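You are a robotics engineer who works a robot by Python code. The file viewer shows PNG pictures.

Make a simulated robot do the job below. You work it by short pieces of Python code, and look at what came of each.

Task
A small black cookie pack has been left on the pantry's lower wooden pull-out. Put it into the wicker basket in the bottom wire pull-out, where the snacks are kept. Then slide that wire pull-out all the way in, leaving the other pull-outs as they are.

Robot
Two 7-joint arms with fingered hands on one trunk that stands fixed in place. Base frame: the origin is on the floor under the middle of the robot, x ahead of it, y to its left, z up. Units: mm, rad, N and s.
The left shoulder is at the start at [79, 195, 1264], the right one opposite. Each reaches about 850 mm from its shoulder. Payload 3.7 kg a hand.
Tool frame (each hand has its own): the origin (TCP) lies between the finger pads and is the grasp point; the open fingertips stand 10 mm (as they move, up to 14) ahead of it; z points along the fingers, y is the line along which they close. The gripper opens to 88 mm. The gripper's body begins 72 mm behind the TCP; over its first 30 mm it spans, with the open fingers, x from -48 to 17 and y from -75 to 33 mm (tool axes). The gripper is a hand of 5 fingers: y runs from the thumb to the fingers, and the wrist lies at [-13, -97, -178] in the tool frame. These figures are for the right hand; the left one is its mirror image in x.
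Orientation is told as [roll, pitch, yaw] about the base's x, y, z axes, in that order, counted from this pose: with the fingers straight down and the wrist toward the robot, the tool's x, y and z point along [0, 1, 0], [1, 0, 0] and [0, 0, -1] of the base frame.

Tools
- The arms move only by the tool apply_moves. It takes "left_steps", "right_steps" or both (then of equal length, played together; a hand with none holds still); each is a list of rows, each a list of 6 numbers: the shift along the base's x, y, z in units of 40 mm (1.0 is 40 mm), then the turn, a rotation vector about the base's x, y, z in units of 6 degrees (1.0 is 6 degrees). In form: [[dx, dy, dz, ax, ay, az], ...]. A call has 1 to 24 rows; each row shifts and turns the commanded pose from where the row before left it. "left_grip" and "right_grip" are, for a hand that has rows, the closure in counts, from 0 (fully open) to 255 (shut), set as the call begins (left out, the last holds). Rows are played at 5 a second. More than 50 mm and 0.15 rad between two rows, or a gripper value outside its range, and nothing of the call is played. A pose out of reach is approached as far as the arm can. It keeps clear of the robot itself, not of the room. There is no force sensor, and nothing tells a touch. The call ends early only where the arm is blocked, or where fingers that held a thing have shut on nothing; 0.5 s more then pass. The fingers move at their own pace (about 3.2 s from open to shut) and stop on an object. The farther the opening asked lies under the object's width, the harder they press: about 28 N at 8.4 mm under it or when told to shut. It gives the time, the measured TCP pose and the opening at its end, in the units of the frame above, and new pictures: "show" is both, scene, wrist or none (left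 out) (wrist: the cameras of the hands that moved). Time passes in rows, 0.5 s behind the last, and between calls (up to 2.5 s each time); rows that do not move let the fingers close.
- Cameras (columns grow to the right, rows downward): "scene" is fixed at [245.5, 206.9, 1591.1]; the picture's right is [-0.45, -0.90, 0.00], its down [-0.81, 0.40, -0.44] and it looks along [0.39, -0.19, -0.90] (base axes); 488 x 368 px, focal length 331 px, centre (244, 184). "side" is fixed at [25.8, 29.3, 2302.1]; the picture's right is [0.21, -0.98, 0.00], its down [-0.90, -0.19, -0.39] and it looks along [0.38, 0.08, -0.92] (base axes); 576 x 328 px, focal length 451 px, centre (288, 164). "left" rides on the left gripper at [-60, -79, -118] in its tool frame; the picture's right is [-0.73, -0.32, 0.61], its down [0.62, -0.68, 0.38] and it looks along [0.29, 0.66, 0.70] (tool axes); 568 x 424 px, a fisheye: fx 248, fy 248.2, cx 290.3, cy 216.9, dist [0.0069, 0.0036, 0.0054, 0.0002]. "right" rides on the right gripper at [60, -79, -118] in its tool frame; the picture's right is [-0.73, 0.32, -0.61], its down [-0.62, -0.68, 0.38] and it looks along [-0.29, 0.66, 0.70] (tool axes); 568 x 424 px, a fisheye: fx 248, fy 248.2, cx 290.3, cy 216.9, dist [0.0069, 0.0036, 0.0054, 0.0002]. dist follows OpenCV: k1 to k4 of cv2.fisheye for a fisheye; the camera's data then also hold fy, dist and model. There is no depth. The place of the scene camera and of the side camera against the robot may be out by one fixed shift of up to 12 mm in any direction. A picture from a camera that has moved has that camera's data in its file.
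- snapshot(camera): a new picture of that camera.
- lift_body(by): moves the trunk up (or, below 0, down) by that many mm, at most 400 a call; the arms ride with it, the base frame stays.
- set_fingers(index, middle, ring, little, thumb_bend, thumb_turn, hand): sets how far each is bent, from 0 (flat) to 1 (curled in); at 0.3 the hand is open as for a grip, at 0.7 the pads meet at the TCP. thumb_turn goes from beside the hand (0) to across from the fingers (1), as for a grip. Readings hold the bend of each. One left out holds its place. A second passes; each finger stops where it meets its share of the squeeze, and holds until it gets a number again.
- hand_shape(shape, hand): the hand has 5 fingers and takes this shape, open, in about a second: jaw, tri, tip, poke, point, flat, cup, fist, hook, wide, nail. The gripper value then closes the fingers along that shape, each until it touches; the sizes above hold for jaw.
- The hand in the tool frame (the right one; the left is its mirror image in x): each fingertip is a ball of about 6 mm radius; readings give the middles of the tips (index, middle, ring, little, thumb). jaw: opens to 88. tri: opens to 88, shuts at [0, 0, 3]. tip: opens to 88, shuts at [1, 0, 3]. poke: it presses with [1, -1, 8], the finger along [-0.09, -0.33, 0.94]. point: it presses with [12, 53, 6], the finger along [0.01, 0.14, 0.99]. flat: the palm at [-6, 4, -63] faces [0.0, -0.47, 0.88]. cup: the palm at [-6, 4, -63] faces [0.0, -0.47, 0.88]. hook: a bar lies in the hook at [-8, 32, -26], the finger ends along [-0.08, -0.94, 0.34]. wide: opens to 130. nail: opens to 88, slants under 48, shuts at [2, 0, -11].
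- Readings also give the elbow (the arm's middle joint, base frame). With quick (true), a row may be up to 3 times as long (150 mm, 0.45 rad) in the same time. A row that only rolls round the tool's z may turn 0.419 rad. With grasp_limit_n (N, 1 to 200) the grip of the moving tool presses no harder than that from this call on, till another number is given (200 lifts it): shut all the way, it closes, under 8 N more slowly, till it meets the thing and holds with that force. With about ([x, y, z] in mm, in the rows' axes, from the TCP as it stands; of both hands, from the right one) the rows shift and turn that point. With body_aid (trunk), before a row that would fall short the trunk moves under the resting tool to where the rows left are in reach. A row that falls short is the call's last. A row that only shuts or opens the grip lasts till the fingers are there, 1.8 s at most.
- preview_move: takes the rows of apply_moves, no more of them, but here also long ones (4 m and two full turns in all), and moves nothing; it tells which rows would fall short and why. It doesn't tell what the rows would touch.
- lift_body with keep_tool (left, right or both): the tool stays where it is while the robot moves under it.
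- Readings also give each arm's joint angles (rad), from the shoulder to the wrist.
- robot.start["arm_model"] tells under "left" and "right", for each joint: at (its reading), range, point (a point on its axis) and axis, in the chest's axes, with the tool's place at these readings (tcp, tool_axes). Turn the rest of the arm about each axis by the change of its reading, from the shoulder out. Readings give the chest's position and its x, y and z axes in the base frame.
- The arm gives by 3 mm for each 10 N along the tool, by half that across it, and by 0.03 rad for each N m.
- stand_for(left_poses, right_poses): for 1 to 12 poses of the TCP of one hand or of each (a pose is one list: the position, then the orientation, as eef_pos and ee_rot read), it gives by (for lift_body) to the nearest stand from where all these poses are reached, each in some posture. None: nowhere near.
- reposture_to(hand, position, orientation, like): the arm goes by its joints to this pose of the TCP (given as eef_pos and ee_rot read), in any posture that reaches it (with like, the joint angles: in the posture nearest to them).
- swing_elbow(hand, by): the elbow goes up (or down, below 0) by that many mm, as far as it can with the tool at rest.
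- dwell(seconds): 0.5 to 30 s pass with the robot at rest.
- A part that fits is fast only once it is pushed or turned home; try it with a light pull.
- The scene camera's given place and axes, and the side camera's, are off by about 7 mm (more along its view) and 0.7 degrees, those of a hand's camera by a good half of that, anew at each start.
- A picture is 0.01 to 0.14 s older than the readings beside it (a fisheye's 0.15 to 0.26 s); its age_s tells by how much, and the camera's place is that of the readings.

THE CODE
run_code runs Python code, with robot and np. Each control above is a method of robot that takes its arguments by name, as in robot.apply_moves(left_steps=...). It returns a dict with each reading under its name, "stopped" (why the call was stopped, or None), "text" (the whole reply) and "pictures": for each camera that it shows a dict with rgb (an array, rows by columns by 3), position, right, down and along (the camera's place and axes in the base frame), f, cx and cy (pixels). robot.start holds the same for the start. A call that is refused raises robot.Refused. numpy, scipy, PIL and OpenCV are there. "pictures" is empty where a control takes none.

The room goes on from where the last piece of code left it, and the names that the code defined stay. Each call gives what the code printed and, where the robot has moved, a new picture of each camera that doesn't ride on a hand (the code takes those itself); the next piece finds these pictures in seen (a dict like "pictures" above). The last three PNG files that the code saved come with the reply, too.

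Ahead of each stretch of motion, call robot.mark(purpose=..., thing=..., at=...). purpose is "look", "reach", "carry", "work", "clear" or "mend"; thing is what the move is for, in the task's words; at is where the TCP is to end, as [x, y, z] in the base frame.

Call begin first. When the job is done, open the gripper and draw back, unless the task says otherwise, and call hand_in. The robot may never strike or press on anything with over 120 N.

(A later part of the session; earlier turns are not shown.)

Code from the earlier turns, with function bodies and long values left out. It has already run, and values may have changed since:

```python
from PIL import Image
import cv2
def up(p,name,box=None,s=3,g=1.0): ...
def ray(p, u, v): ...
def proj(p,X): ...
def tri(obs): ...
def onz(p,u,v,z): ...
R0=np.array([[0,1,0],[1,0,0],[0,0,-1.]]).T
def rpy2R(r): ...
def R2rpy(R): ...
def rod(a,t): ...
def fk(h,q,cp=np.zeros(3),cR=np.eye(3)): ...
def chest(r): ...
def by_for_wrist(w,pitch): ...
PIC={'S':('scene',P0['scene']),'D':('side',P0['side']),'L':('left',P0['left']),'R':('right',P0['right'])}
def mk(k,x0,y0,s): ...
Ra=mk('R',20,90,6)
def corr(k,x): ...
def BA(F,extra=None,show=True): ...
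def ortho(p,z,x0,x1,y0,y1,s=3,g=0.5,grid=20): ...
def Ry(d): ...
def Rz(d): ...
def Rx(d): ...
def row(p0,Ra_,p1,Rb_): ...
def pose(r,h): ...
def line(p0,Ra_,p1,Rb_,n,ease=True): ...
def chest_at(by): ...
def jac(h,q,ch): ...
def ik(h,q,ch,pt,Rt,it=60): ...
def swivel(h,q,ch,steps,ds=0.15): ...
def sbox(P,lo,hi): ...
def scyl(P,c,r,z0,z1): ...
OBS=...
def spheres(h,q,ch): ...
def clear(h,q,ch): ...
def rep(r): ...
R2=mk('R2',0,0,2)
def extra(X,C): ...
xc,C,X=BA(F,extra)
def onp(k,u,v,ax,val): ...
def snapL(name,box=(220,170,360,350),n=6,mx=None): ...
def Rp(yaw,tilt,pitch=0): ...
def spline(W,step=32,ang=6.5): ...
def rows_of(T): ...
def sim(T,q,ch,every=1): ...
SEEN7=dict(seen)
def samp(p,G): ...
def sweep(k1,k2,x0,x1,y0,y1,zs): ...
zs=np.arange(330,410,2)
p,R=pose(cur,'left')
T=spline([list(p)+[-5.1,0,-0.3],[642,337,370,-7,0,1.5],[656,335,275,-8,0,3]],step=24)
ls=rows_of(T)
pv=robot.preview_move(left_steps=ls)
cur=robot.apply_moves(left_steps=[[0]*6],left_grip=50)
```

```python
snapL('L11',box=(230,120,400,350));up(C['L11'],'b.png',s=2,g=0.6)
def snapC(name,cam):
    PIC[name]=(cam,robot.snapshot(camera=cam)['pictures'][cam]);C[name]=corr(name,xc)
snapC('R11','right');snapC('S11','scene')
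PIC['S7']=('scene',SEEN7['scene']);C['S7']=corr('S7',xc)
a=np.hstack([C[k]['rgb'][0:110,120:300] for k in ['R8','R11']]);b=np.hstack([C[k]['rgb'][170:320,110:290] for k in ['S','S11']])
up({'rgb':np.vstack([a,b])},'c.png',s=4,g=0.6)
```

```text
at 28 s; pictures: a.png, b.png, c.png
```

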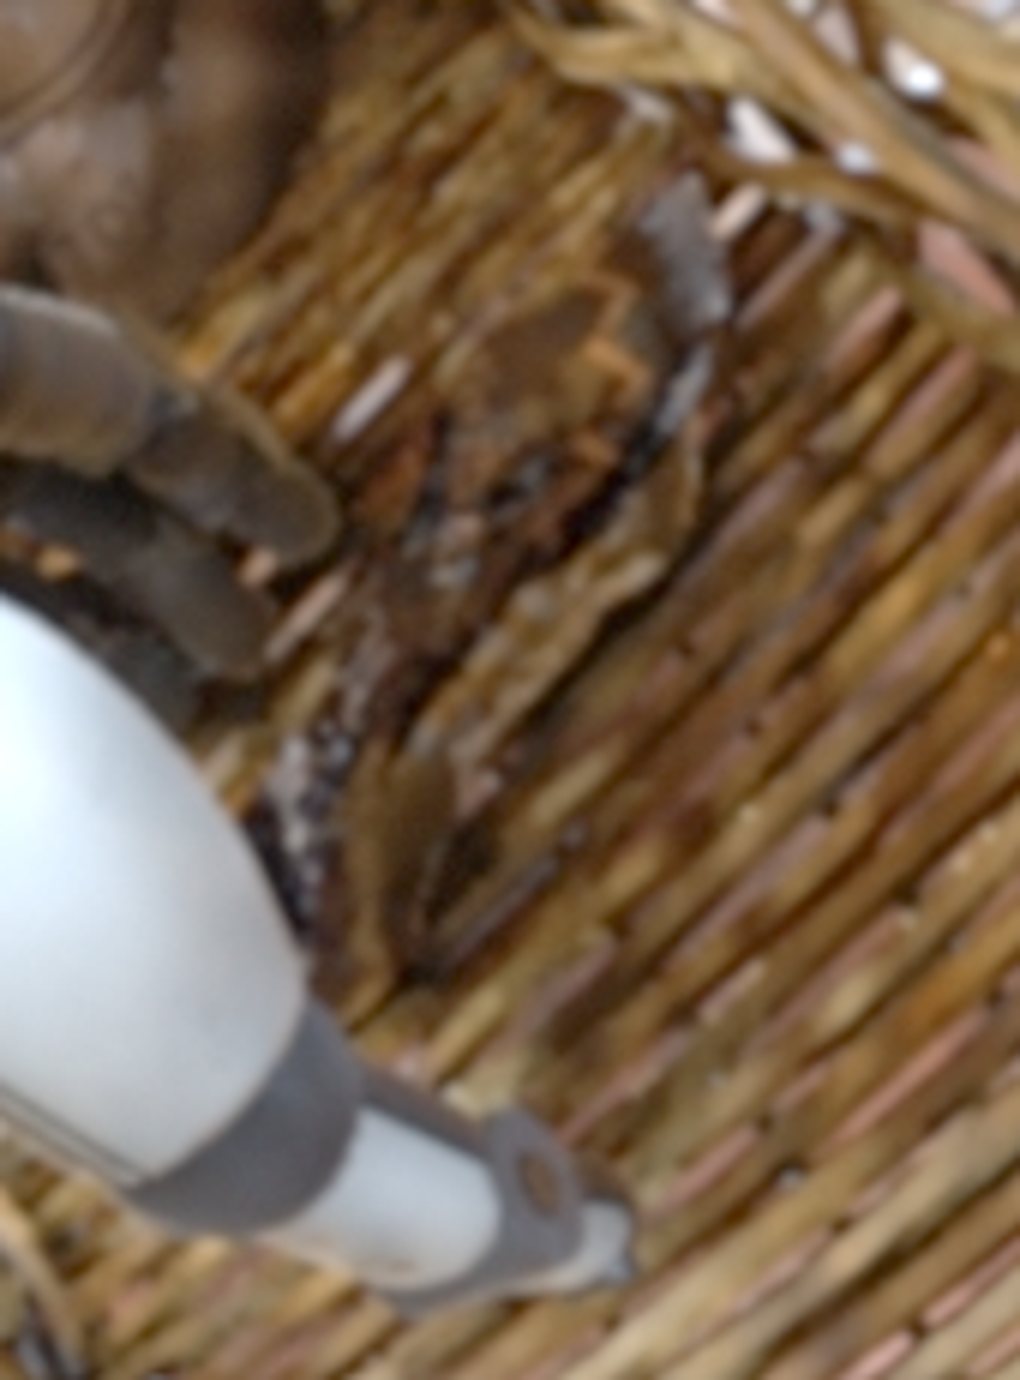

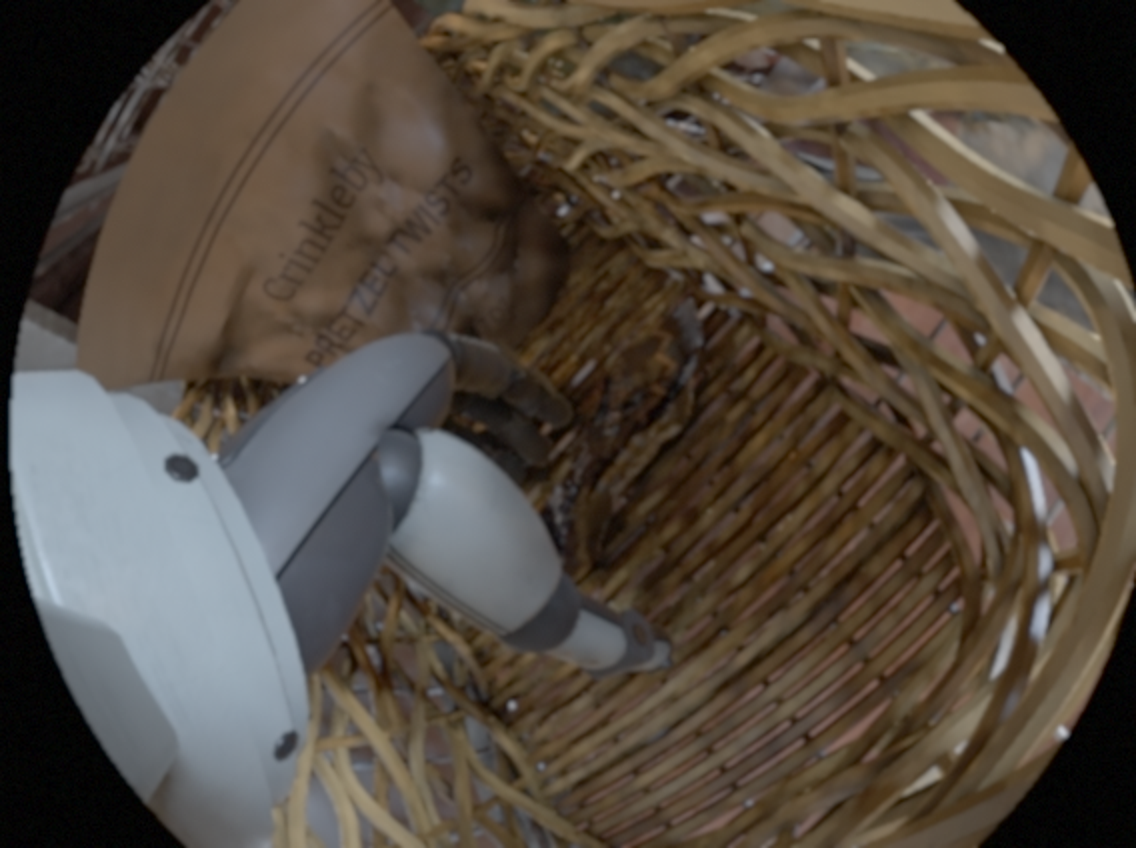

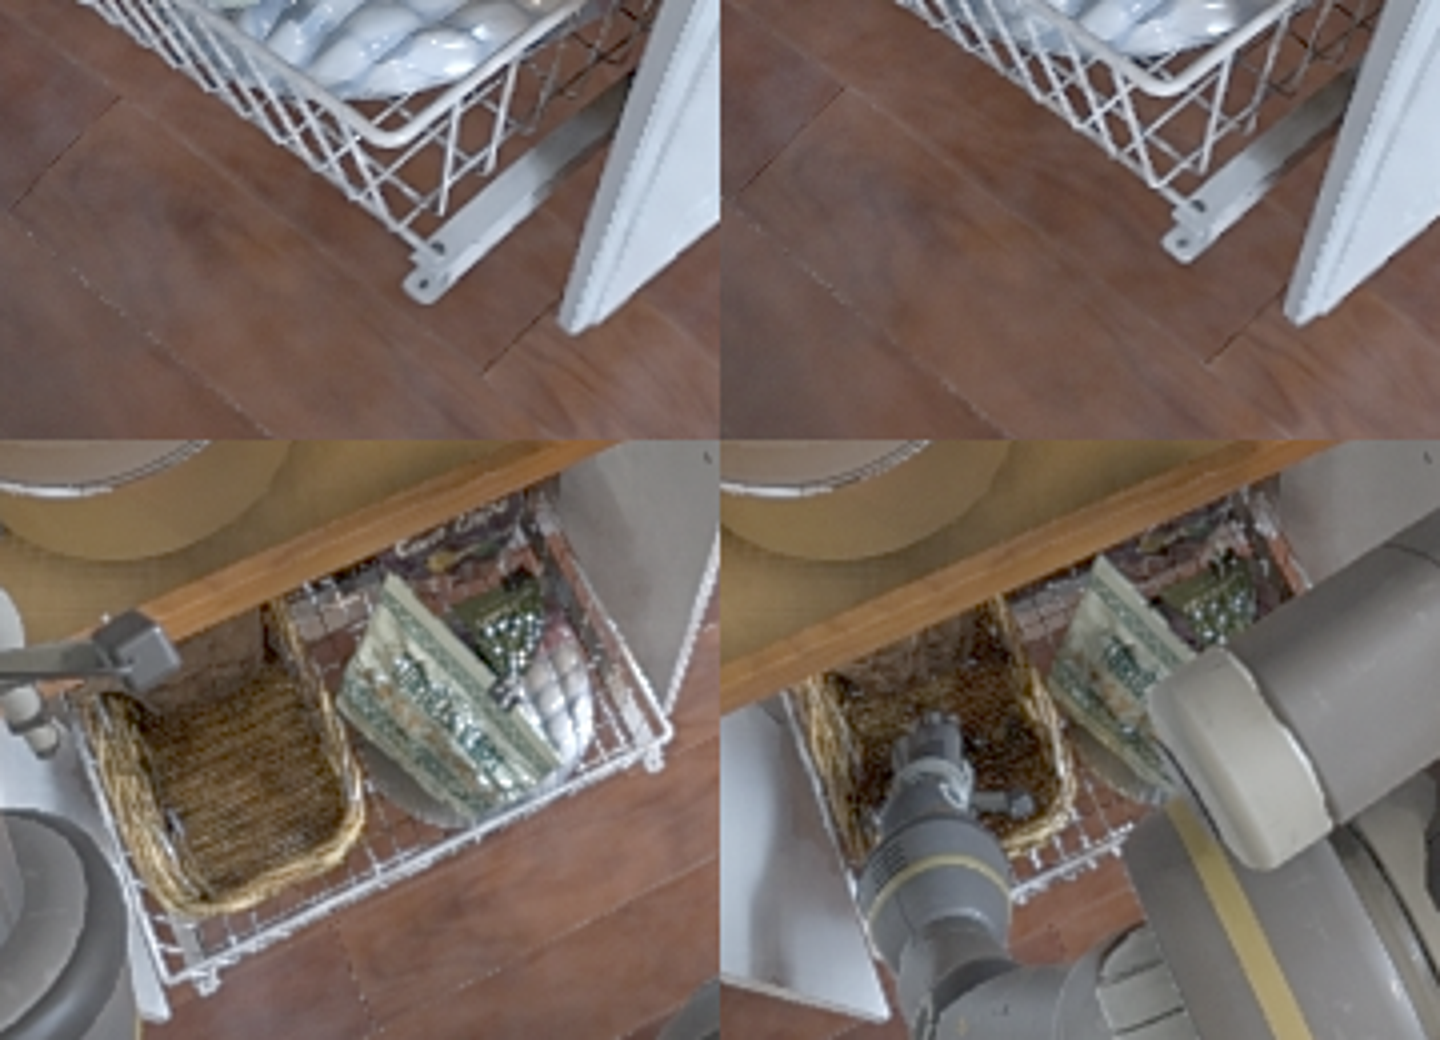

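```python
print('rim before',onp('R8',120+390/4,138/4,2,374),'after',onp('R11',120+(1165-720)/4,88/4,2,374))
print('rail',onp('R8',120+423/4,286/4,2,222),onp('R11',120+(1183-720)/4,244/4,2,222))
a=mk('L7',130,0,4);b=mk('L8',0,0,4)
for nm,o in dict(knob=[a(295,425),b(550,231)],t1=[a(530,400),b(740,130)],b1=[a(592,467),b(828,205)],t2=[a(640,295),b(860,0)],b2=[a(690,367),b(950,88)],corn=[a(1080,385),b(1448,88),R2(397,58)],paper=[a(888,600),b(1183,320)],frameL=[a(0,690),b(600,740)]).items():
    print(nm,*tri([(C[k],u,v) for k,u,v in o]))
print('back corner',onp(*a(1022,186),2,374),onp(*a(1022,186),1,-51))
print('corn R',*tri([(C[k],u,v) for k,u,v in [a(1300,150),Ra(1148,690)]]))
print('frame',onp(*b(300,718),1,505),onp(*b(300,570),1,465),onp(*a(1230,80),1,-70),onp(*a(1330,130),1,-105))
OBS['wire']=lambda P:sbox(P,[493,-55,215],[1050,453,378])
OBS['mid']=lambda P:sbox(P,[835,-55,490],[1300,453,720])
p,R=pose(cur,'left')
W=[list(p)+[-8.1,0,2.2],[648,334,330,-7,0,2],[622,326,405,-5,0,1],[560,306,440,-3,0,0],[470,278,432,-1,0,0],[425,263,400,0,0,0],[415,260,356,0,0,0]]
T=spline(W,step=34);ls=rows_of(T);print(len(ls))
q=sim(T,cur['left_joint angles'],chest(cur))
print(robot.preview_move(left_steps=ls)['text'])
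for pit in [0,-10]:
    T2=spline([W[-1],[800,260,356,0,0,pit]],step=45)
    sim(T2,q,chest(cur),2)
    print(robot.preview_move(left_steps=ls+[row(*T2[0],*T2[-1])])['text'])
```

```text
rim before [477.49 -46.7  374.  ] after [503.31 -46.51 374.  ]
rail [484.46 -49.24 222.  ] [511.85 -48.85 222.  ]
knob [930.81 341.57 591.99] [array([-0.2,  0.2]), array([ 0.2, -0.3])]
t1 [842.29 274.39 557.72] [array([-0.1,  0.1]), array([ 0.1, -0.2])]
b1 [844.15 275.61 522.09] [array([ 0.3, -0.3]), array([-0.3,  0.3])]
t2 [835.57 224.86 559.39] [array([-0.4,  0.3]), array([ 0.4, -0.4])]
b2 [848.42 224.76 520.54] [array([ 0.4, -0.3]), array([-0.4,  0.4])]
corn [788.05 122.26 436.16] [array([0.6, 1. ]), array([-0.7, -0.8]), array([ 0.2, -0. ])]
paper [776.4  236.6  439.83] [array([ 0.2, -0.2]), array([-0.3,  0.2])]
frameL [-737.65 -415.99  857.21] [array([1745.1,  476.9]), array([2056.3,  486.8])]
back corner [1019.42  -49.46  374.  ] [1021.69  -51.    372.57]
corn R [797.43 -46.58 440.78] [array([-0.5, -0.3]), array([-0.1,  0.2])]
frame [832.03 505.   574.92] [848.14 465.   597.87] [844.95 -70.   456.35] [ 821.69 -105.    413.99]
14
0 [658. 335. 276.] [ 1.11  0.5  -0.57  0.79  1.1  -0.24 -0.46] [360. 341. 681.] 0.0 {'wire': (-60, 14)}
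1 [656. 335. 289.] [ 1.05  0.52 -0.5   0.91  0.91 -0.29 -0.3 ] [343. 348. 681.] 0.0 {'wire': (-47, 14)}
2 [651. 334. 313.] [ 0.96  0.54 -0.39  1.09  0.73 -0.39 -0.15] [318. 357. 681.] 0.0 {'wire': (-23, 14)}
3 [645. 333. 346.] [ 0.86  0.57 -0.3   1.29  0.61 -0.5  -0.03] [291. 367. 685.] 0.001 {'wire': (9, 14)}
4 [636. 331. 379.] [ 0.77  0.59 -0.22  1.47  0.54 -0.59  0.06] [267. 375. 690.] 0.0 {'wire': (41, 14)}
5 [621. 326. 407.] [ 0.68  0.6  -0.16  1.63  0.47 -0.67  0.13] [242. 380. 695.] 0.0 {'wire': (69, 14)}
6 [596. 317. 427.] [ 0.57  0.6  -0.1   1.78  0.41 -0.71  0.19] [211. 380. 701.] 0.0 {}
7 [566. 308. 439.] [ 0.45  0.57 -0.05  1.89  0.35 -0.72  0.24] [179. 375. 708.] 0.0 {}
8 [534. 298. 443.] [ 0.34  0.54 -0.01  1.98  0.29 -0.71  0.27] [148. 366. 716.] 0.0 {}
9 [503. 288. 441.] [ 0.25  0.49  0.01  2.03  0.23 -0.68  0.28] [120. 353. 724.] 0.0 {}
10 [471. 278. 433.] [ 0.17  0.44  0.02  2.04  0.16 -0.63  0.28] [ 94. 336. 732.] 0.0 {}
11 [442. 269. 418.] [ 0.1   0.37  0.01  2.02  0.11 -0.55  0.28] [ 74. 317. 738.] 0.0 {}
12 [422. 262. 394.] [ 0.09  0.33  0.    1.95  0.06 -0.46  0.27] [ 66. 302. 737.] 0.0 {}
13 [416. 260. 370.] [ 0.12  0.31 -0.02  1.85  0.05 -0.4   0.26] [ 71. 295. 730.] 0.0 {'wire': (62, 12)}
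14 [415. 260. 356.] [ 0.14  0.3  -0.03  1.8   0.04 -0.36  0.26] [ 76. 292. 725.] 0.0 {'wire': (54, 12)}
every row is in reach
left fingertips at the last pose, as now bent (base frame): [[456.0, 254.0, 350.0], [456.0, 269.0, 350.0], [455.0, 282.0, 352.0], [455.0, 295.0, 365.0], [371.0, 259.0, 352.0]]
0 [415. 260. 356.] [ 0.14  0.3  -0.03  1.8   0.04 -0.36  0.26] [ 76. 292. 725.] 0.0 {'wire': (54, 12)}
2 [463. 260. 356.] [ 0.26  0.32 -0.05  1.77  0.07 -0.45  0.26] [109. 298. 703.] 0.0 {'wire': (24, 12)}
4 [545. 260. 356.] [ 0.49  0.34 -0.11  1.67  0.12 -0.56  0.25] [175. 303. 673.] 0.0 {'wire': (18, 14)}
6 [628. 260. 356.] [ 0.73  0.34 -0.16  1.5   0.17 -0.62  0.22] [249. 302. 656.] 0.0 {'wire': (18, 14)}
8 [711. 260. 356.] [ 0.99  0.32 -0.23  1.24  0.23 -0.62  0.17] [331. 293. 656.] 0.0 {'wire': (18, 14)}
10 [783. 260. 356.] [ 1.26  0.27 -0.29  0.9   0.31 -0.54  0.09] [412. 276. 675.] 0.0 {'wire': (18, 14), 'mid': (40, 12)}
11 [800. 260. 356.] [ 1.33  0.25 -0.3   0.79  0.34 -0.51  0.06] [434. 270. 684.] 0.0 {'wire': (18, 14), 'mid': (32, 12)}
every row is in reach
left fingertips at the last pose, as now bent (base frame): [[841.0, 254.0, 350.0], [841.0, 269.0, 350.0], [840.0, 282.0, 352.0], [840.0, 295.0, 365.0], [756.0, 259.0, 352.0]]
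0 [415. 260. 356.] [ 0.14  0.3  -0.03  1.8   0.04 -0.36  0.26] [ 76. 292. 725.] 0.0 {'wire': (54, 12)}
2 [463. 260. 356.] [ 0.25  0.31 -0.05  1.76  0.06 -0.42  0.26] [107. 295. 704.] 0.0 {'wire': (25, 12)}
4 [545. 260. 356.] [ 0.47  0.32 -0.09  1.66  0.09 -0.48  0.25] [167. 298. 674.] 0.0 {'wire': (15, 14)}
6 [628. 260. 356.] [ 0.69  0.32 -0.14  1.49  0.13 -0.49  0.23] [237. 296. 656.] 0.0 {'wire': (13, 14)}
8 [711. 260. 356.] [ 0.94  0.3  -0.2   1.25  0.17 -0.44  0.2 ] [313. 289. 652.] 0.0 {'wire': (11, 14)}
10 [783. 260. 356.] [ 1.18  0.27 -0.28  0.94  0.23 -0.34  0.16] [389. 277. 666.] 0.0 {'wire': (9, 14), 'mid': (47, 12)}
11 [800. 260. 356.] [ 1.24  0.27 -0.3   0.85  0.26 -0.3   0.14] [409. 274. 673.] 0.0 {'wire': (9, 14), 'mid': (37, 12)}
every row is in reach
left fingertips at the last pose, as now bent (base frame): [[840.0, 254.0, 358.0], [840.0, 269.0, 358.0], [839.0, 282.0, 359.0], [837.0, 295.0, 372.0], [756.0, 259.0, 344.0]]
at 28 s; pictures: scene, side
```

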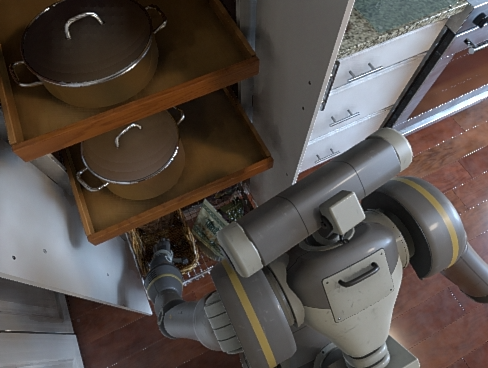

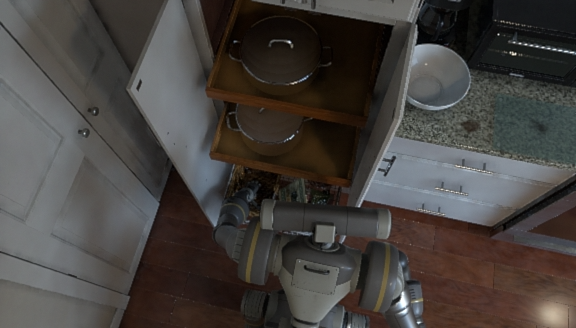

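```python
W=[list(p)+[-8.1,0,2.2],[655,334,330,-7,0,2],[640,328,402,-5,0,1],[580,310,432,-3,0,0],[490,281,424,-1,0,0],[436,264,394,0,0,0],[427,260,356,0,0,0]]
T=spline(W,step=32);ls=rows_of(T)
for t_ in T: print(t_[0].round(),'thumb',(t_[0]+t_[1]@[0,-50,9]).round(),'fing',(t_[0]+t_[1]@[10,52,9]).round())
pv=robot.preview_move(left_steps=ls);print(pv['text'])
if pv['text'].startswith('every row'):
    robot.mark(purpose='reach',thing='front rim of the bottom wire pull-out',at=[427,260,356])
    cur=robot.apply_moves(left_steps=ls,grasp_limit_n=200);rep(cur)
    snapL('L12');up(C['L12'],'a.png',s=2,g=0.6)
    snapC('S12','scene');snapC('R12','right');up(C['S12'],'b.png',box=(110,170,290,320),s=6,g=0.55)
```

```text
[658. 335. 276.] thumb [608. 342. 269.] fing [711. 337. 265.]
[657. 335. 288.] thumb [608. 342. 281.] fing [710. 337. 277.]
[656. 334. 310.] thumb [606. 341. 303.] fing [709. 338. 299.]
[655. 334. 340.] thumb [605. 340. 333.] fing [707. 338. 330.]
[652. 332. 371.] thumb [602. 337. 364.] fing [704. 337. 361.]
[642. 329. 399.] thumb [592. 333. 390.] fing [695. 334. 389.]
[622. 323. 418.] thumb [572. 326. 409.] fing [675. 329. 408.]
[594. 314. 429.] thumb [544. 317. 420.] fing [647. 321. 420.]
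[565. 305. 434.] thumb [515. 308. 425.] fing [618. 313. 425.]
[537. 296. 433.] thumb [487. 298. 424.] fing [590. 305. 424.]
[509. 287. 429.] thumb [459. 288. 420.] fing [562. 296. 420.]
[480. 278. 421.] thumb [430. 279. 412.] fing [533. 287. 412.]
[452. 269. 410.] thumb [402. 270. 401.] fing [505. 279. 401.]
[434. 263. 390.] thumb [384. 263. 381.] fing [486. 273. 381.]
[428. 261. 368.] thumb [378. 261. 359.] fing [480. 271. 359.]
[427. 260. 356.] thumb [377. 260. 347.] fing [479. 270. 347.]
every row is in reach
left fingertips at the last pose, as now bent (base frame): [[467.0, 254.0, 350.0], [467.0, 269.0, 350.0], [466.0, 282.0, 352.0], [467.0, 295.0, 365.0], [382.0, 259.0, 351.0]]
stopped None
clock 32.5
left_eef_pos [425.0, 259.2, 353.5]
left_ee_rot [-0.01, 0.013, -0.005]
left_finger_gap 69.8
left_bend [0.38, 0.38, 0.38, 0.39, 0.39, 0.98]
left_fingertips [[-4.4, 40.9, 4.1], [8.5, 41.0, 2.8], [22.7, 41.9, -0.7], [36.2, 41.8, -13.2], [0.5, -43.4, 2.6]]
left_joint angles [0.206, 0.534, -0.25, 1.785, -0.316, -0.417, 0.862]
left_elbow [111.0, 358.4, 734.7]
right_eef_pos [331.7, -254.3, 554.1]
right_ee_rot [-0.004, 0.778, 0.0]
right_elbow [94.7, -373.4, 756.8]
chest position [269.2, 1.2, 987.9]
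trunk travel left (down, up) [-1.0, 414.0]
pitch 53.006140200455526
left {'up': (379, 6), 'lowfront': (304, 6), 'pot': (324, 6), 'doorR': (337, 6), 'doorL': (204, 12), 'wire': (44, 12), 'mid': (371, 12)}
right {'up': (398, 6), 'lowfront': (258, 0), 'pot': (476, 13), 'doorR': (174, 0), 'doorL': (668, 6), 'wire': (290, 12), 'mid': (456, 0)}
at 32 s; pictures: scene, side, a.png, b.png
```

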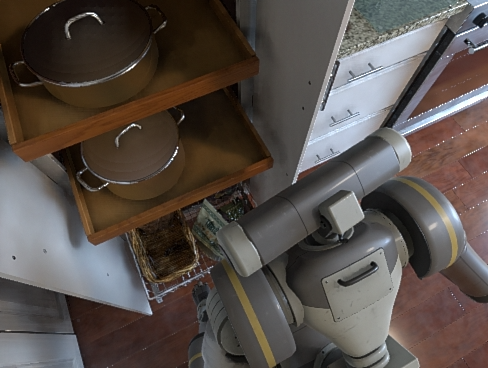

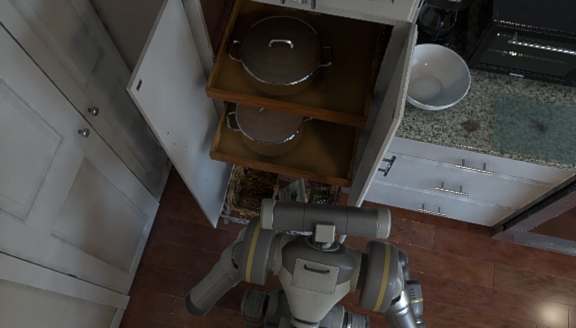

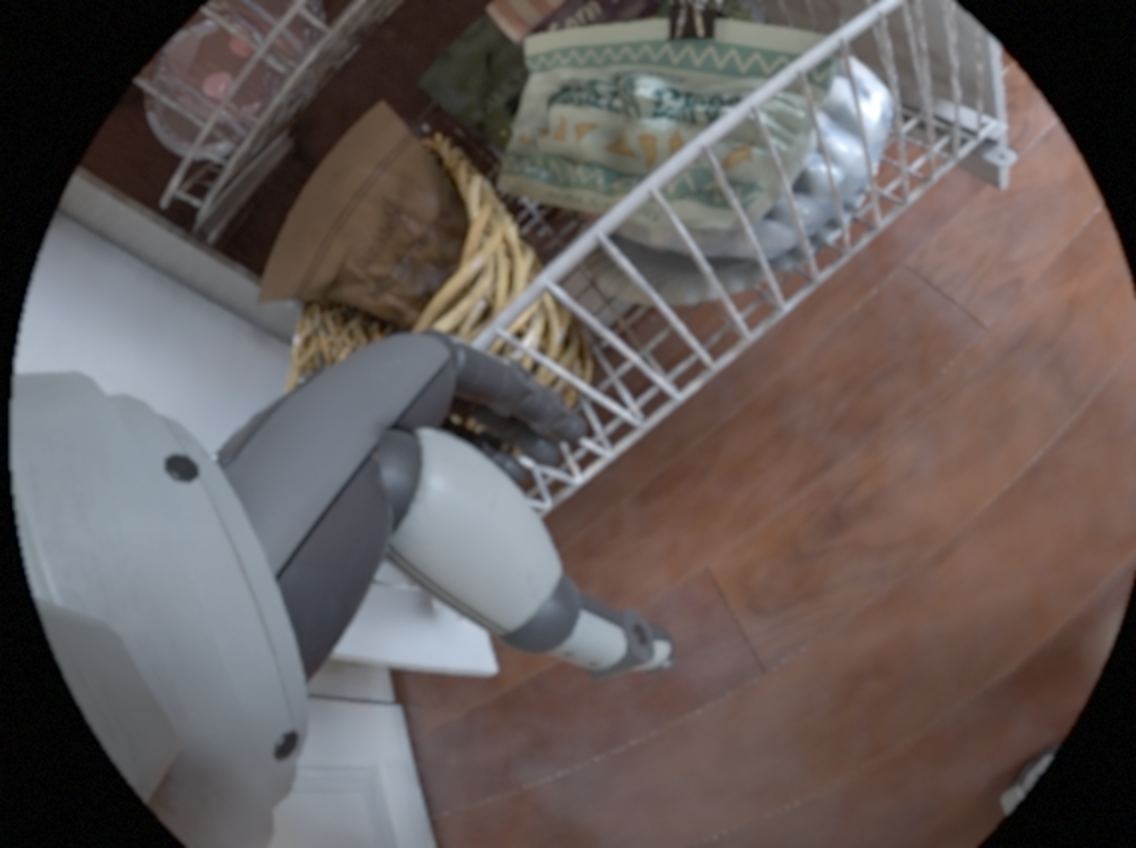

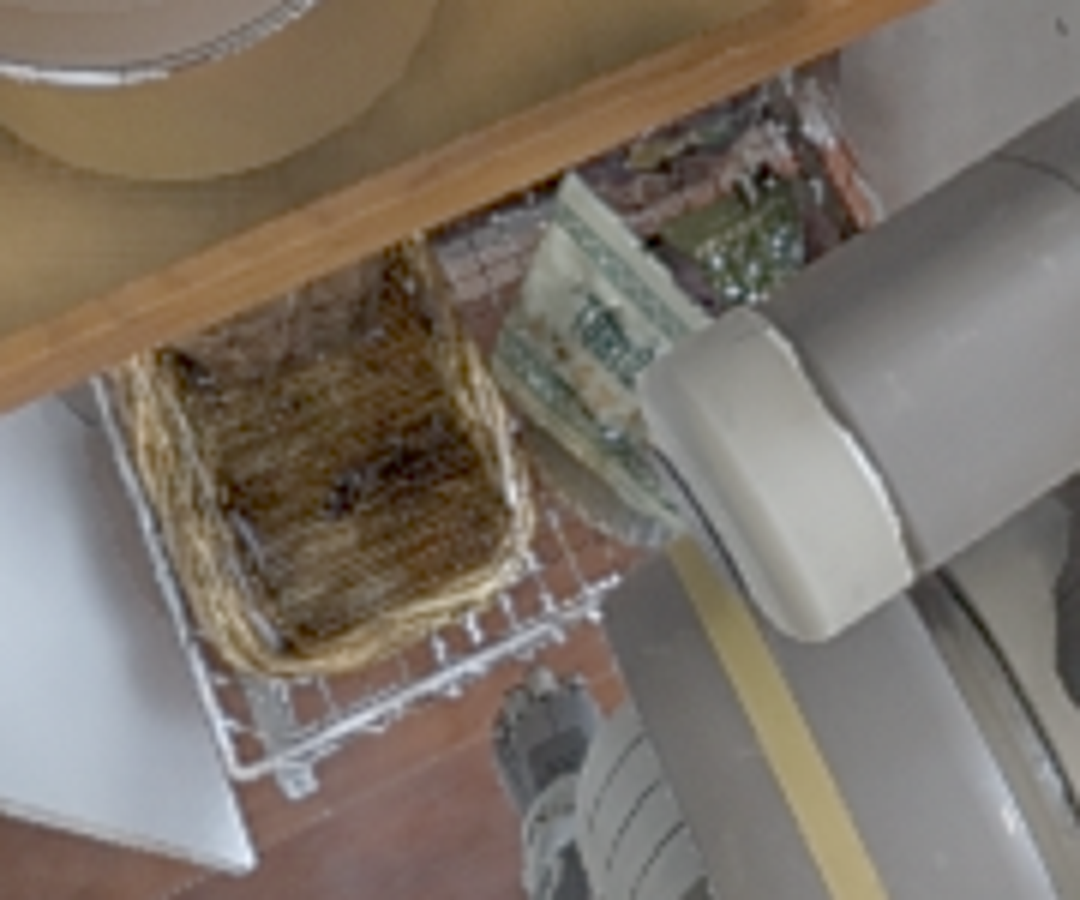

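```python
a=mk('L12',0,0,2)
for o in [a(480,342),a(548,277),a(650,184),a(745,108)]: print(onp(*o,0,504),onp(*o,2,374))
print('paperL',*tri([(C[k],u,v) for k,u,v in [a(260,300),('L11',39,193)]]))
print('paperR',*tri([(C[k],u,v) for k,u,v in [a(383,100)]]+[(dict(C['L7'],position=C['L7']['position']+[26,0,0]),130+222,150)]))
print('mid end',*tri([(C[k],u,v) for k,u,v in [a(164,207),('L8',410/4,593/4)]]))
print('frame',onp(*a(170,216),0,850),onp(*a(170,216),1,465))
p,R=pose(cur,'left')
T2=spline([list(p)+[0,0,0.7],[800,250,355,0,0,0]],step=45)
q=sim(T2,cur['left_joint angles'],chest(cur),2)
for qq in swivel('left',q,chest(cur),4,0.45): print('   ',fk('left',qq,*chest(cur))[2][3].round(),clear('left',qq,chest(cur)))
```

```text
[504.   260.22 375.86] [507.12 261.38 374.  ]
[504.   223.78 375.32] [506.2  224.09 374.  ]
[504.   172.61 375.65] [506.75 172.12 374.  ]
[504.   124.45 375.07] [505.78 123.6  374.  ]
paperL [759.07 435.73 428.59] [array([-0. , -1.1]), array([0.4, 2.6])]
paperR [797.11 239.02 444.65] [array([ 0.3, -0.6]), array([-0.4,  0.7])]
mid end [827.3  442.24 558.57] [array([ 0.3, -0.3]), array([-0.4,  0.6])]
frame [850.   459.51 552.39] [860.74 465.   554.13]
0 [425. 259. 354.] [ 0.21  0.52 -0.25  1.79 -0.33 -0.43  0.86] [110. 355. 733.] 0.0 {'wire': (44, 12)}
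2 [471. 258. 354.] [ 0.34  0.56 -0.31  1.75 -0.24 -0.5   0.84] [147. 365. 717.] 0.0 {'wire': (19, 12)}
4 [552. 256. 354.] [ 0.59  0.59 -0.42  1.65 -0.09 -0.57  0.78] [214. 370. 695.] 0.0 {'wire': (16, 14)}
6 [633. 254. 354.] [ 0.84  0.57 -0.52  1.48  0.04 -0.6   0.71] [284. 362. 682.] 0.0 {'wire': (16, 14)}
8 [713. 252. 355.] [ 1.1   0.5  -0.6   1.23  0.18 -0.57  0.61] [357. 342. 681.] 0.0 {'wire': (16, 14)}
10 [784. 250. 355.] [ 1.34  0.41 -0.69  0.91  0.32 -0.49  0.48] [428. 310. 694.] 0.0 {'wire': (16, 14), 'mid': (40, 12)}
11 [800. 250. 355.] [ 1.4   0.37 -0.71  0.8   0.37 -0.45  0.44] [447. 299. 700.] 0.0 {'wire': (17, 14), 'mid': (32, 12)}
    [446. 178. 682.] {'up': (346, 8), 'lowfront': (111, 3), 'pot': (136, 2), 'doorR': (238, 5), 'doorL': (200, 0), 'wire': (17, 14), 'mid': (32, 12)}
    [434. 208. 675.] {'up': (353, 8), 'lowfront': (116, 3), 'pot': (140, 2), 'doorR': (264, 13), 'doorL': (200, 0), 'wire': (17, 14), 'mid': (32, 12)}
    [431. 242. 677.] {'up': (354, 8), 'lowfront': (116, 3), 'pot': (140, 2), 'doorR': (264, 13), 'doorL': (184, 2), 'wire': (17, 14), 'mid': (32, 12)}
    [435. 274. 686.] {'up': (350, 8), 'lowfront': (110, 3), 'pot': (135, 2), 'doorR': (264, 13), 'doorL': (169, 2), 'wire': (17, 14), 'mid': (32, 12)}
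    [447. 299. 700.] {'up': (342, 8), 'lowfront': (100, 3), 'pot': (126, 3), 'doorR': (265, 13), 'doorL': (152, 5), 'wire': (17, 14), 'mid': (32, 12)}
    [462. 317. 719.] {'up': (328, 9), 'lowfront': (81, 4), 'pot': (112, 3), 'doorR': (264, 13), 'doorL': (131, 5), 'wire': (17, 14), 'mid': (32, 12)}
    [481. 326. 738.] {'up': (308, 9), 'lowfront': (60, 4), 'pot': (98, 3), 'doorR': (264, 13), 'doorL': (121, 5), 'wire': (17, 14), 'mid': (32, 12)}
    [500. 328. 756.] {'up': (289, 9), 'lowfront': (40, 4), 'pot': (80, 4), 'doorR': (264, 13), 'doorL': (119, 5), 'wire': (17, 14), 'mid': (32, 12)}
    [517. 323. 772.] {'up': (268, 5), 'lowfront': (23, 4), 'pot': (60, 4), 'doorR': (265, 13), 'doorL': (124, 5), 'wire': (17, 14), 'mid': (32, 12)}
at 32 s; pictures: none, as the robot has not moved
```

```python
d=np.array([8,10,9,9,12,16,20,22,22,22,22,22,22,22,22,21,19,16,12,9,6.])
d*=(768-425)/d.sum();print(d.sum())
ls=[[x/40,-8/40*x/d.sum(),1.5/40*x/d.sum(),0,-0.7/6*x/d.sum(),0] for x in d]
pv=robot.preview_move(left_steps=ls);print(pv['text'])
if pv['text'].startswith('every row'):
    robot.mark(purpose='work',thing='slide the bottom wire pull-out all the way in',at=[795,250,355])
    cur=robot.apply_moves(left_steps=ls);rep(cur)
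    snapL('L13');up(C['L13'],'a.png',s=2,g=0.55)
    snapC('S13','scene');up(C['S13'],'b.png',box=(110,170,290,320),s=6,g=0.55)
```

```text
343.0
every row is in reach
left fingertips at the last pose, as now bent (base frame): [[808.0, 246.0, 350.0], [808.0, 260.0, 351.0], [809.0, 274.0, 354.0], [810.0, 287.0, 367.0], [724.0, 251.0, 352.0]]
stopped None
clock 37.1
left_eef_pos [765.8, 251.3, 353.2]
left_ee_rot [-0.004, 0.003, 0.003]
left_finger_gap 70.3
left_bend [0.38, 0.37, 0.38, 0.39, 0.39, 0.98]
left_fingertips [[-4.4, 40.9, 4.1], [9.4, 41.4, 3.4], [22.7, 41.9, -0.7], [36.2, 41.8, -13.2], [0.5, -43.4, 2.6]]
left_joint angles [1.278, 0.436, -0.672, 0.993, 0.293, -0.511, 0.517]
left_elbow [411.0, 317.1, 689.6]
right_eef_pos [331.7, -254.3, 554.0]
right_ee_rot [-0.004, 0.778, 0.0]
right_elbow [94.7, -373.4, 756.8]
chest position [269.0, 1.2, 988.3]
trunk travel left (down, up) [-1.0, 414.0]
pitch 52.94904684278382
left {'up': (360, 8), 'lowfront': (114, 3), 'pot': (144, 2), 'doorR': (267, 13), 'doorL': (140, 4), 'wire': (15, 14), 'mid': (52, 12)}
right {'up': (398, 6), 'lowfront': (257, 0), 'pot': (476, 13), 'doorR': (174, 0), 'doorL': (668, 6), 'wire': (289, 12), 'mid': (456, 0)}
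at 37 s; pictures: scene, side, a.png, b.png
```

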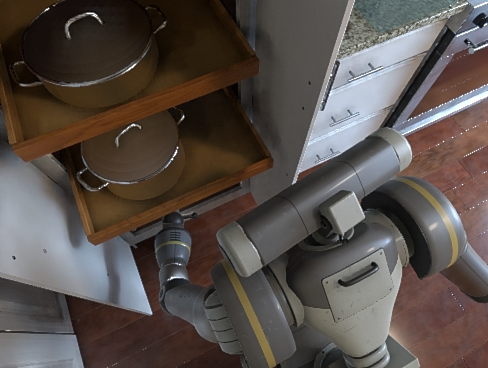

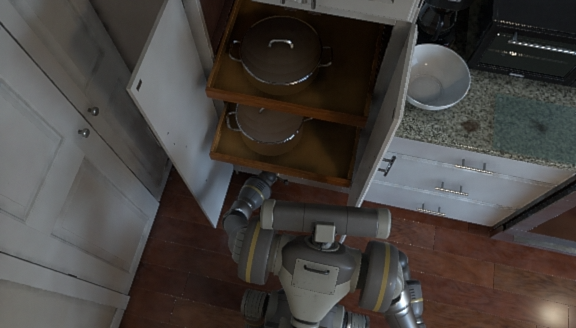

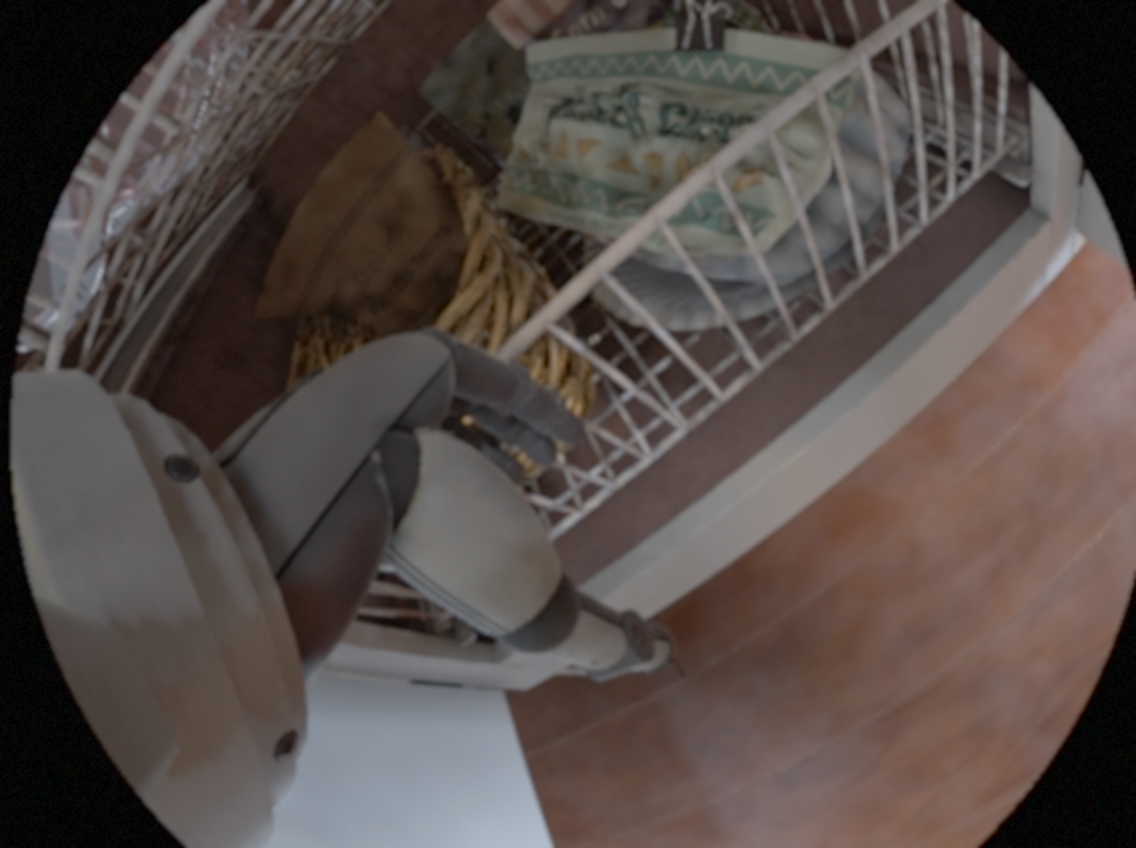

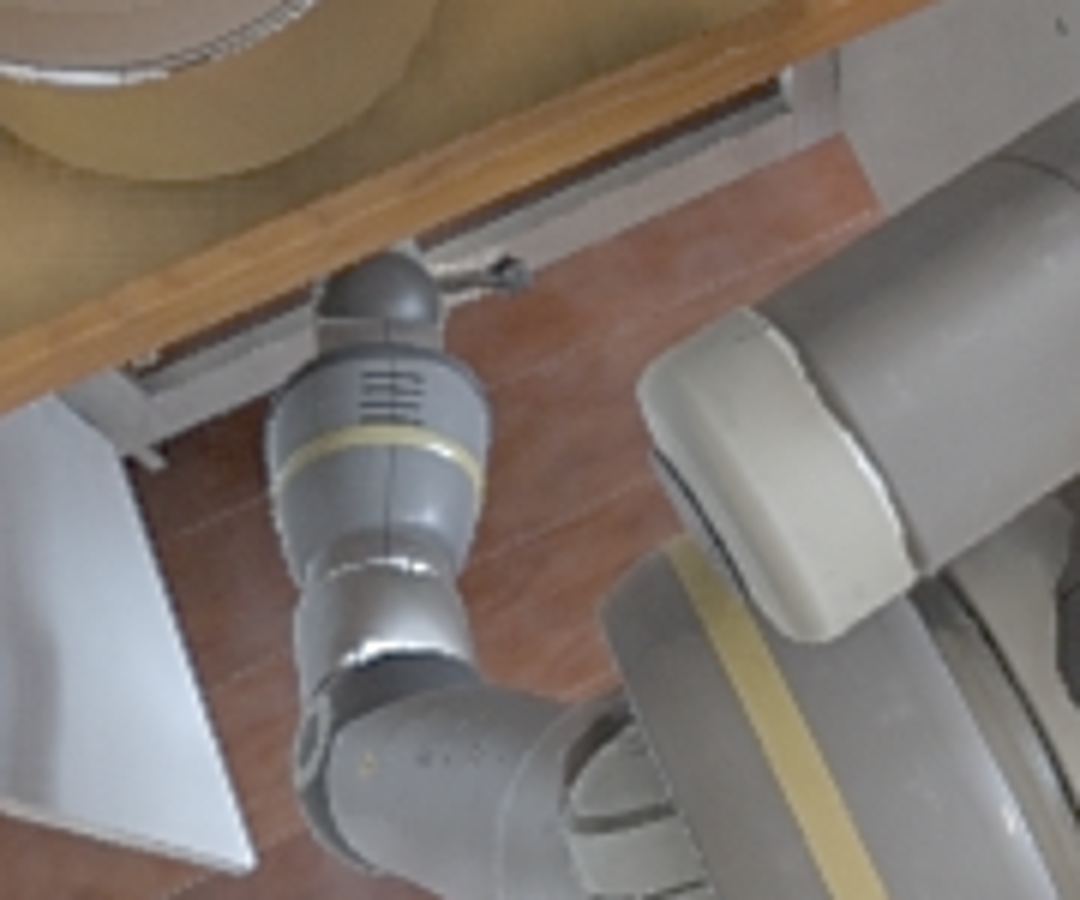

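```python
def rimx(k,x0,x1):
    xs=np.arange(x0,x1,0.5);a,b=np.meshgrid(xs,np.arange(130,245,1.));G=np.stack([a,b,a*0+375.5],-1)
    I=np.percentile(samp(C[k],G),20,axis=0);I=I-np.median(I);w=np.clip(I-I.max()*0.5,0,None)
    return round(float((w*xs).sum()/w.sum()),1)
print(rimx('L12',470,540),rimx('L13',790,880))
cur=robot.apply_moves(left_steps=[[4/40,0,0,0,0,0]]*3);rep(cur)
snapL('L14');print(rimx('L14',790,890));up(C['L14'],'a.png',s=2,g=0.55)
```

```text
503.9 828.9
stopped None
clock 38.2
left_eef_pos [775.6, 251.4, 354.3]
left_ee_rot [0.002, -0.011, 0.002]
left_finger_gap 66.6
left_bend [0.38, 0.44, 0.38, 0.39, 0.39, 0.98]
left_fingertips [[-4.4, 40.9, 4.1], [9.2, 35.7, 3.6], [22.7, 41.9, -0.7], [36.2, 41.8, -13.2], [0.5, -43.4, 2.6]]
left_joint angles [1.297, 0.421, -0.67, 0.956, 0.284, -0.487, 0.513]
left_elbow [419.1, 314.5, 690.1]
right_eef_pos [331.6, -256.2, 554.8]
right_ee_rot [-0.003, 0.775, -0.002]
right_elbow [94.7, -373.4, 756.8]
chest position [267.8, 0.2, 987.3]
trunk travel left (down, up) [-1.0, 414.0]
pitch 52.88253301969032
left {'up': (358, 8), 'lowfront': (113, 3), 'pot': (142, 2), 'doorR': (266, 13), 'doorL': (144, 4), 'wire': (15, 14), 'mid': (48, 12)}
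right {'up': (399, 6), 'lowfront': (259, 0), 'pot': (477, 13), 'doorR': (175, 0), 'doorL': (669, 6), 'wire': (289, 12), 'mid': (457, 0)}
830.5
at 38 s; pictures: scene, side, a.png
```

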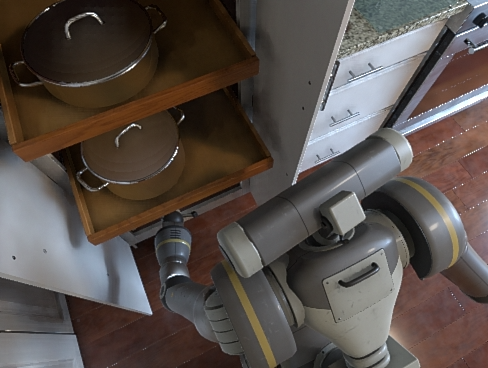

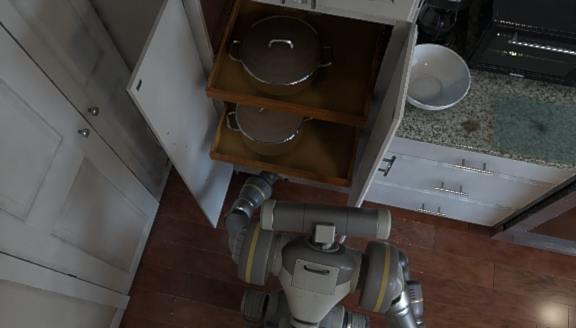

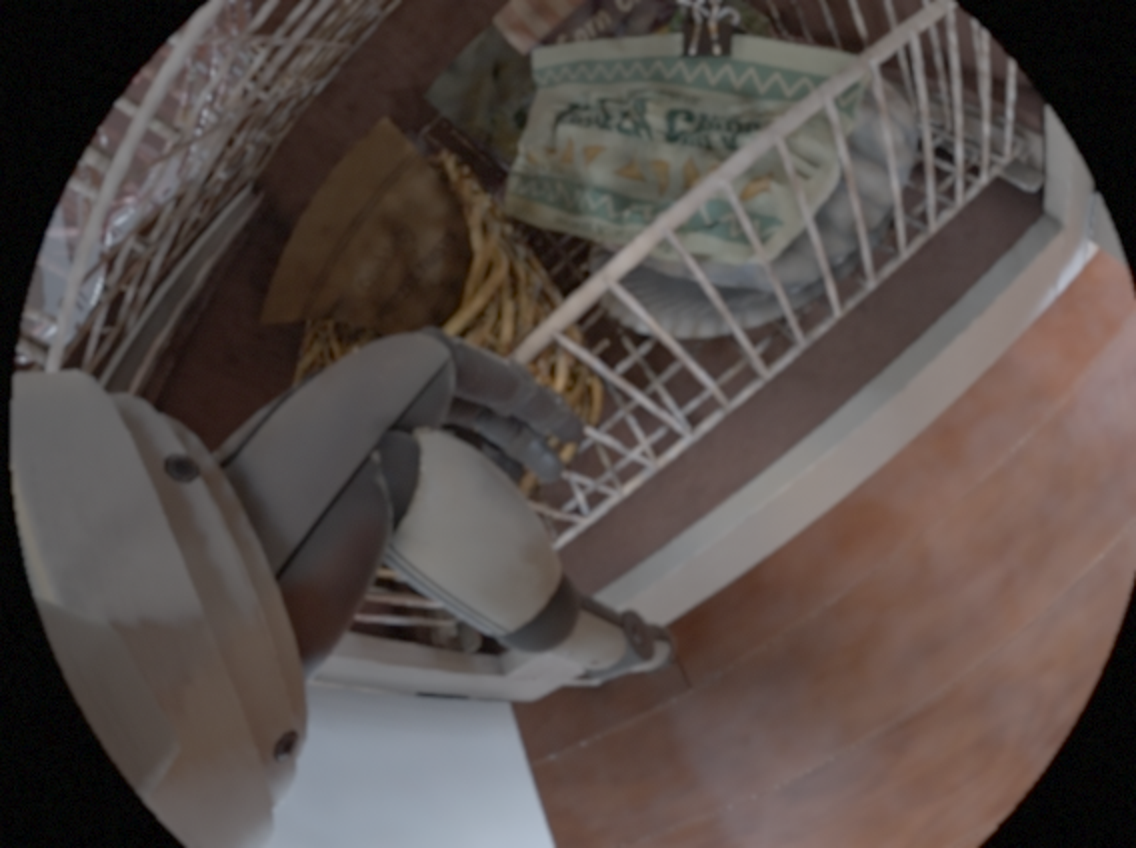

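```python
cur=robot.apply_moves(left_steps=[[3.5/40,0,0,0,0,0]]*2);rep(cur)
snapL('L15');print(rimx('L15',790,890));up(C['L15'],'a.png',s=2,g=0.55)
a=mk('L14',0,0,2)
print('mid top rail',onp(*a(130,130),2,558.5),onp(*a(80,270),2,558.5))
s_=mk('S13',110,170,6)
print('frame corner',*tri([(C[k],u,v) for k,u,v in [a(1060,230),s_(790,108)]]))
print('frame corner',*tri([(C[k],u,v) for k,u,v in [a(512,674),s_(152,398)]]))
```

```text
stopped None
clock 39.1
left_eef_pos [776.3, 251.5, 354.7]
left_ee_rot [0.005, -0.03, 0.004]
left_finger_gap 65.7
left_bend [0.38, 0.45, 0.38, 0.39, 0.39, 0.98]
left_fingertips [[-4.4, 40.9, 4.1], [9.1, 33.0, 3.6], [22.7, 41.9, -0.7], [36.2, 41.8, -13.2], [0.5, -43.4, 2.6]]
left_joint angles [1.295, 0.412, -0.661, 0.944, 0.258, -0.468, 0.524]
left_elbow [414.9, 311.7, 690.2]
right_eef_pos [331.1, -256.3, 555.3]
right_ee_rot [-0.003, 0.773, -0.001]
right_elbow [94.7, -373.4, 756.8]
chest position [266.6, 0.4, 988.6]
trunk travel left (down, up) [-1.0, 414.0]
pitch 52.81612107224618
left {'up': (359, 8), 'lowfront': (114, 3), 'pot': (143, 2), 'doorR': (266, 13), 'doorL': (146, 4), 'wire': (15, 14), 'mid': (47, 12)}
right {'up': (400, 6), 'lowfront': (259, 0), 'pot': (477, 13), 'doorR': (176, 0), 'doorL': (669, 6), 'wire': (290, 12), 'mid': (458, 0)}
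832.4
mid top rail [941.84 294.53 558.5 ] [952.39 385.21 558.5 ]
frame corner [826.26 -68.65 178.17] [array([-0.1, -0.1]), array([0. , 0.1])]
frame corner [822.29 457.95 178.99] [array([-0.2, -0.3]), array([0.1, 0.1])]
at 39 s; pictures: scene, side, a.png
```

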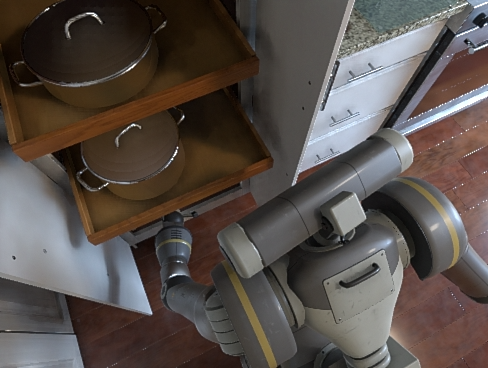

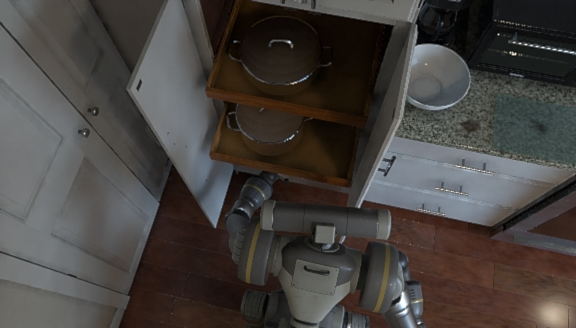

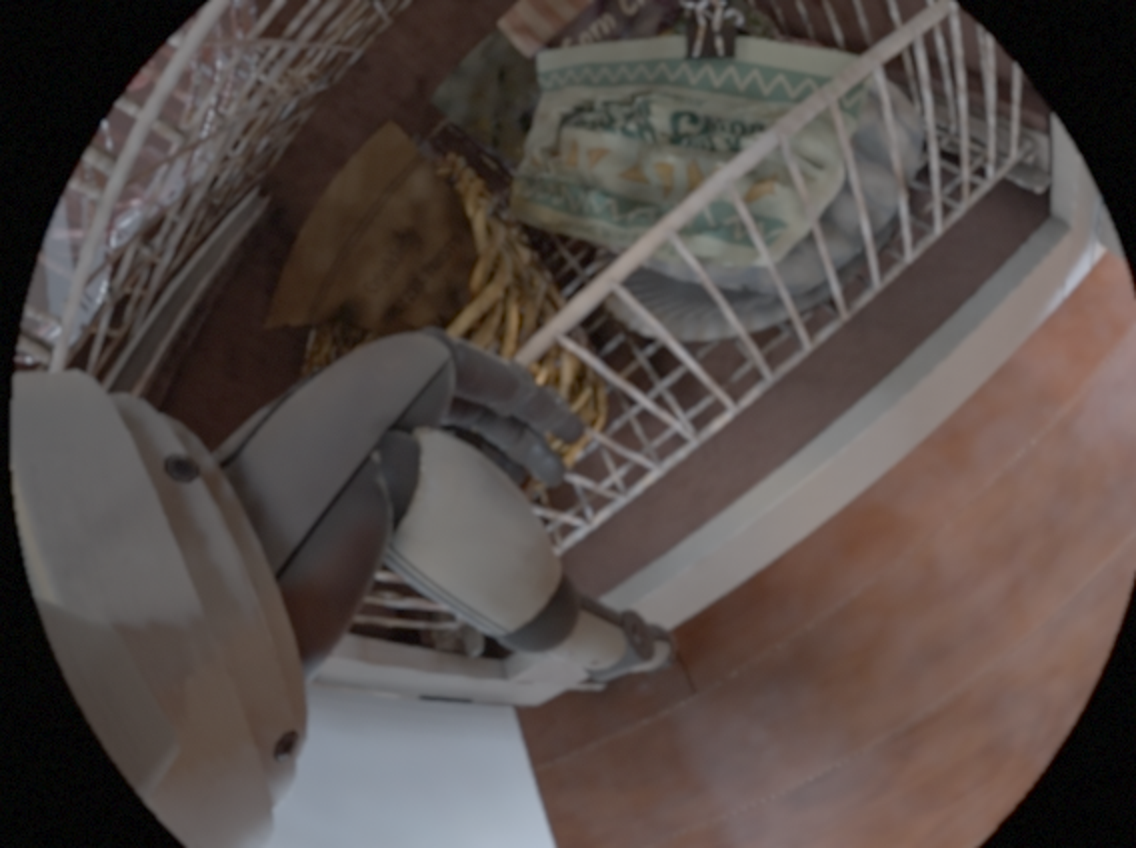

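```python
p,R=pose(cur,'left')
ls=line(p,R,[575,262,410],R0,9)
pv=robot.preview_move(left_steps=ls);print(pv['text'][:60])
if pv['text'].startswith('every row'):
    robot.mark(purpose='clear',thing='bottom wire pull-out',at=[575,262,410])
    cur=robot.apply_moves(left_steps=ls,left_grip=0);rep(cur)
    snapL('L16');print(rimx('L16',790,870));up(C['L16'],'a.png',s=2,g=0.55)
    snapC('S16','scene');snapC('D16','side')
    up({'rgb':np.hstack([C[k]['rgb'][0:320,0:320] for k in ['S','S16']])},'b.png',s=2.2,g=0.6)
    g=lambda k:np.asarray(C[k]['rgb'],np.float32).mean(-1)
    for nm,b in dict(low=(240,140,285,180),upr=(225,40,275,85),pot=(105,118,190,200),pot2=(40,0,170,100),doorR=(295,60,345,130),doorL=(0,240,30,285)).items():
        A=g('S')[b[1]:b[3],b[0]:b[2]];B=g('S16')[b[1]:b[3],b[0]:b[2]]
        cc,Wm=cv2.findTransformECC(A,B,np.eye(2,3,dtype=np.float32),cv2.MOTION_TRANSLATION);print(nm,round(cc,3),Wm[:,2])
```

```text
every row is in reach
left fingertips at the last pose, as n
stopped None
clock 41.3
left_eef_pos [583.7, 260.7, 410.4]
left_ee_rot [-0.017, 0.034, -0.005]
left_finger_gap 81.1
left_bend [0.32, 0.3, 0.3, 0.31, 0.35, 0.97]
left_fingertips [[-5.3, 45.8, 3.4], [9.1, 50.1, 2.7], [22.5, 50.6, 0.2], [36.0, 48.5, -16.7], [-0.1, -49.9, 0.9]]
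left_joint angles [0.672, 0.731, -0.463, 1.808, 0.086, -0.733, 0.782]
left_elbow [242.8, 405.1, 716.3]
right_eef_pos [332.6, -255.2, 553.7]
right_ee_rot [-0.002, 0.776, -0.002]
right_elbow [94.7, -373.4, 756.8]
chest position [268.6, 0.1, 988.5]
trunk travel left (down, up) [-1.0, 414.0]
pitch 52.94904684278382
left {'up': (379, 6), 'lowfront': (162, 0), 'pot': (200, 0), 'doorR': (281, 13), 'doorL': (131, 2), 'wire': (74, 14), 'mid': (206, 12)}
right {'up': (399, 6), 'lowfront': (258, 0), 'pot': (477, 13), 'doorR': (175, 0), 'doorL': (669, 6), 'wire': (290, 12), 'mid': (457, 0)}
830.2
low 0.966 [ 0.1  -0.43]
upr 0.992 [-0.17 -0.08]
pot 0.984 [ 0.09 -0.09]
pot2 0.998 [0.02 0.02]
doorR 0.999 [0.02 0.02]
doorL 0.569 [-0.42 -0.05]
at 42 s; pictures: scene, side, a.png, b.png
```

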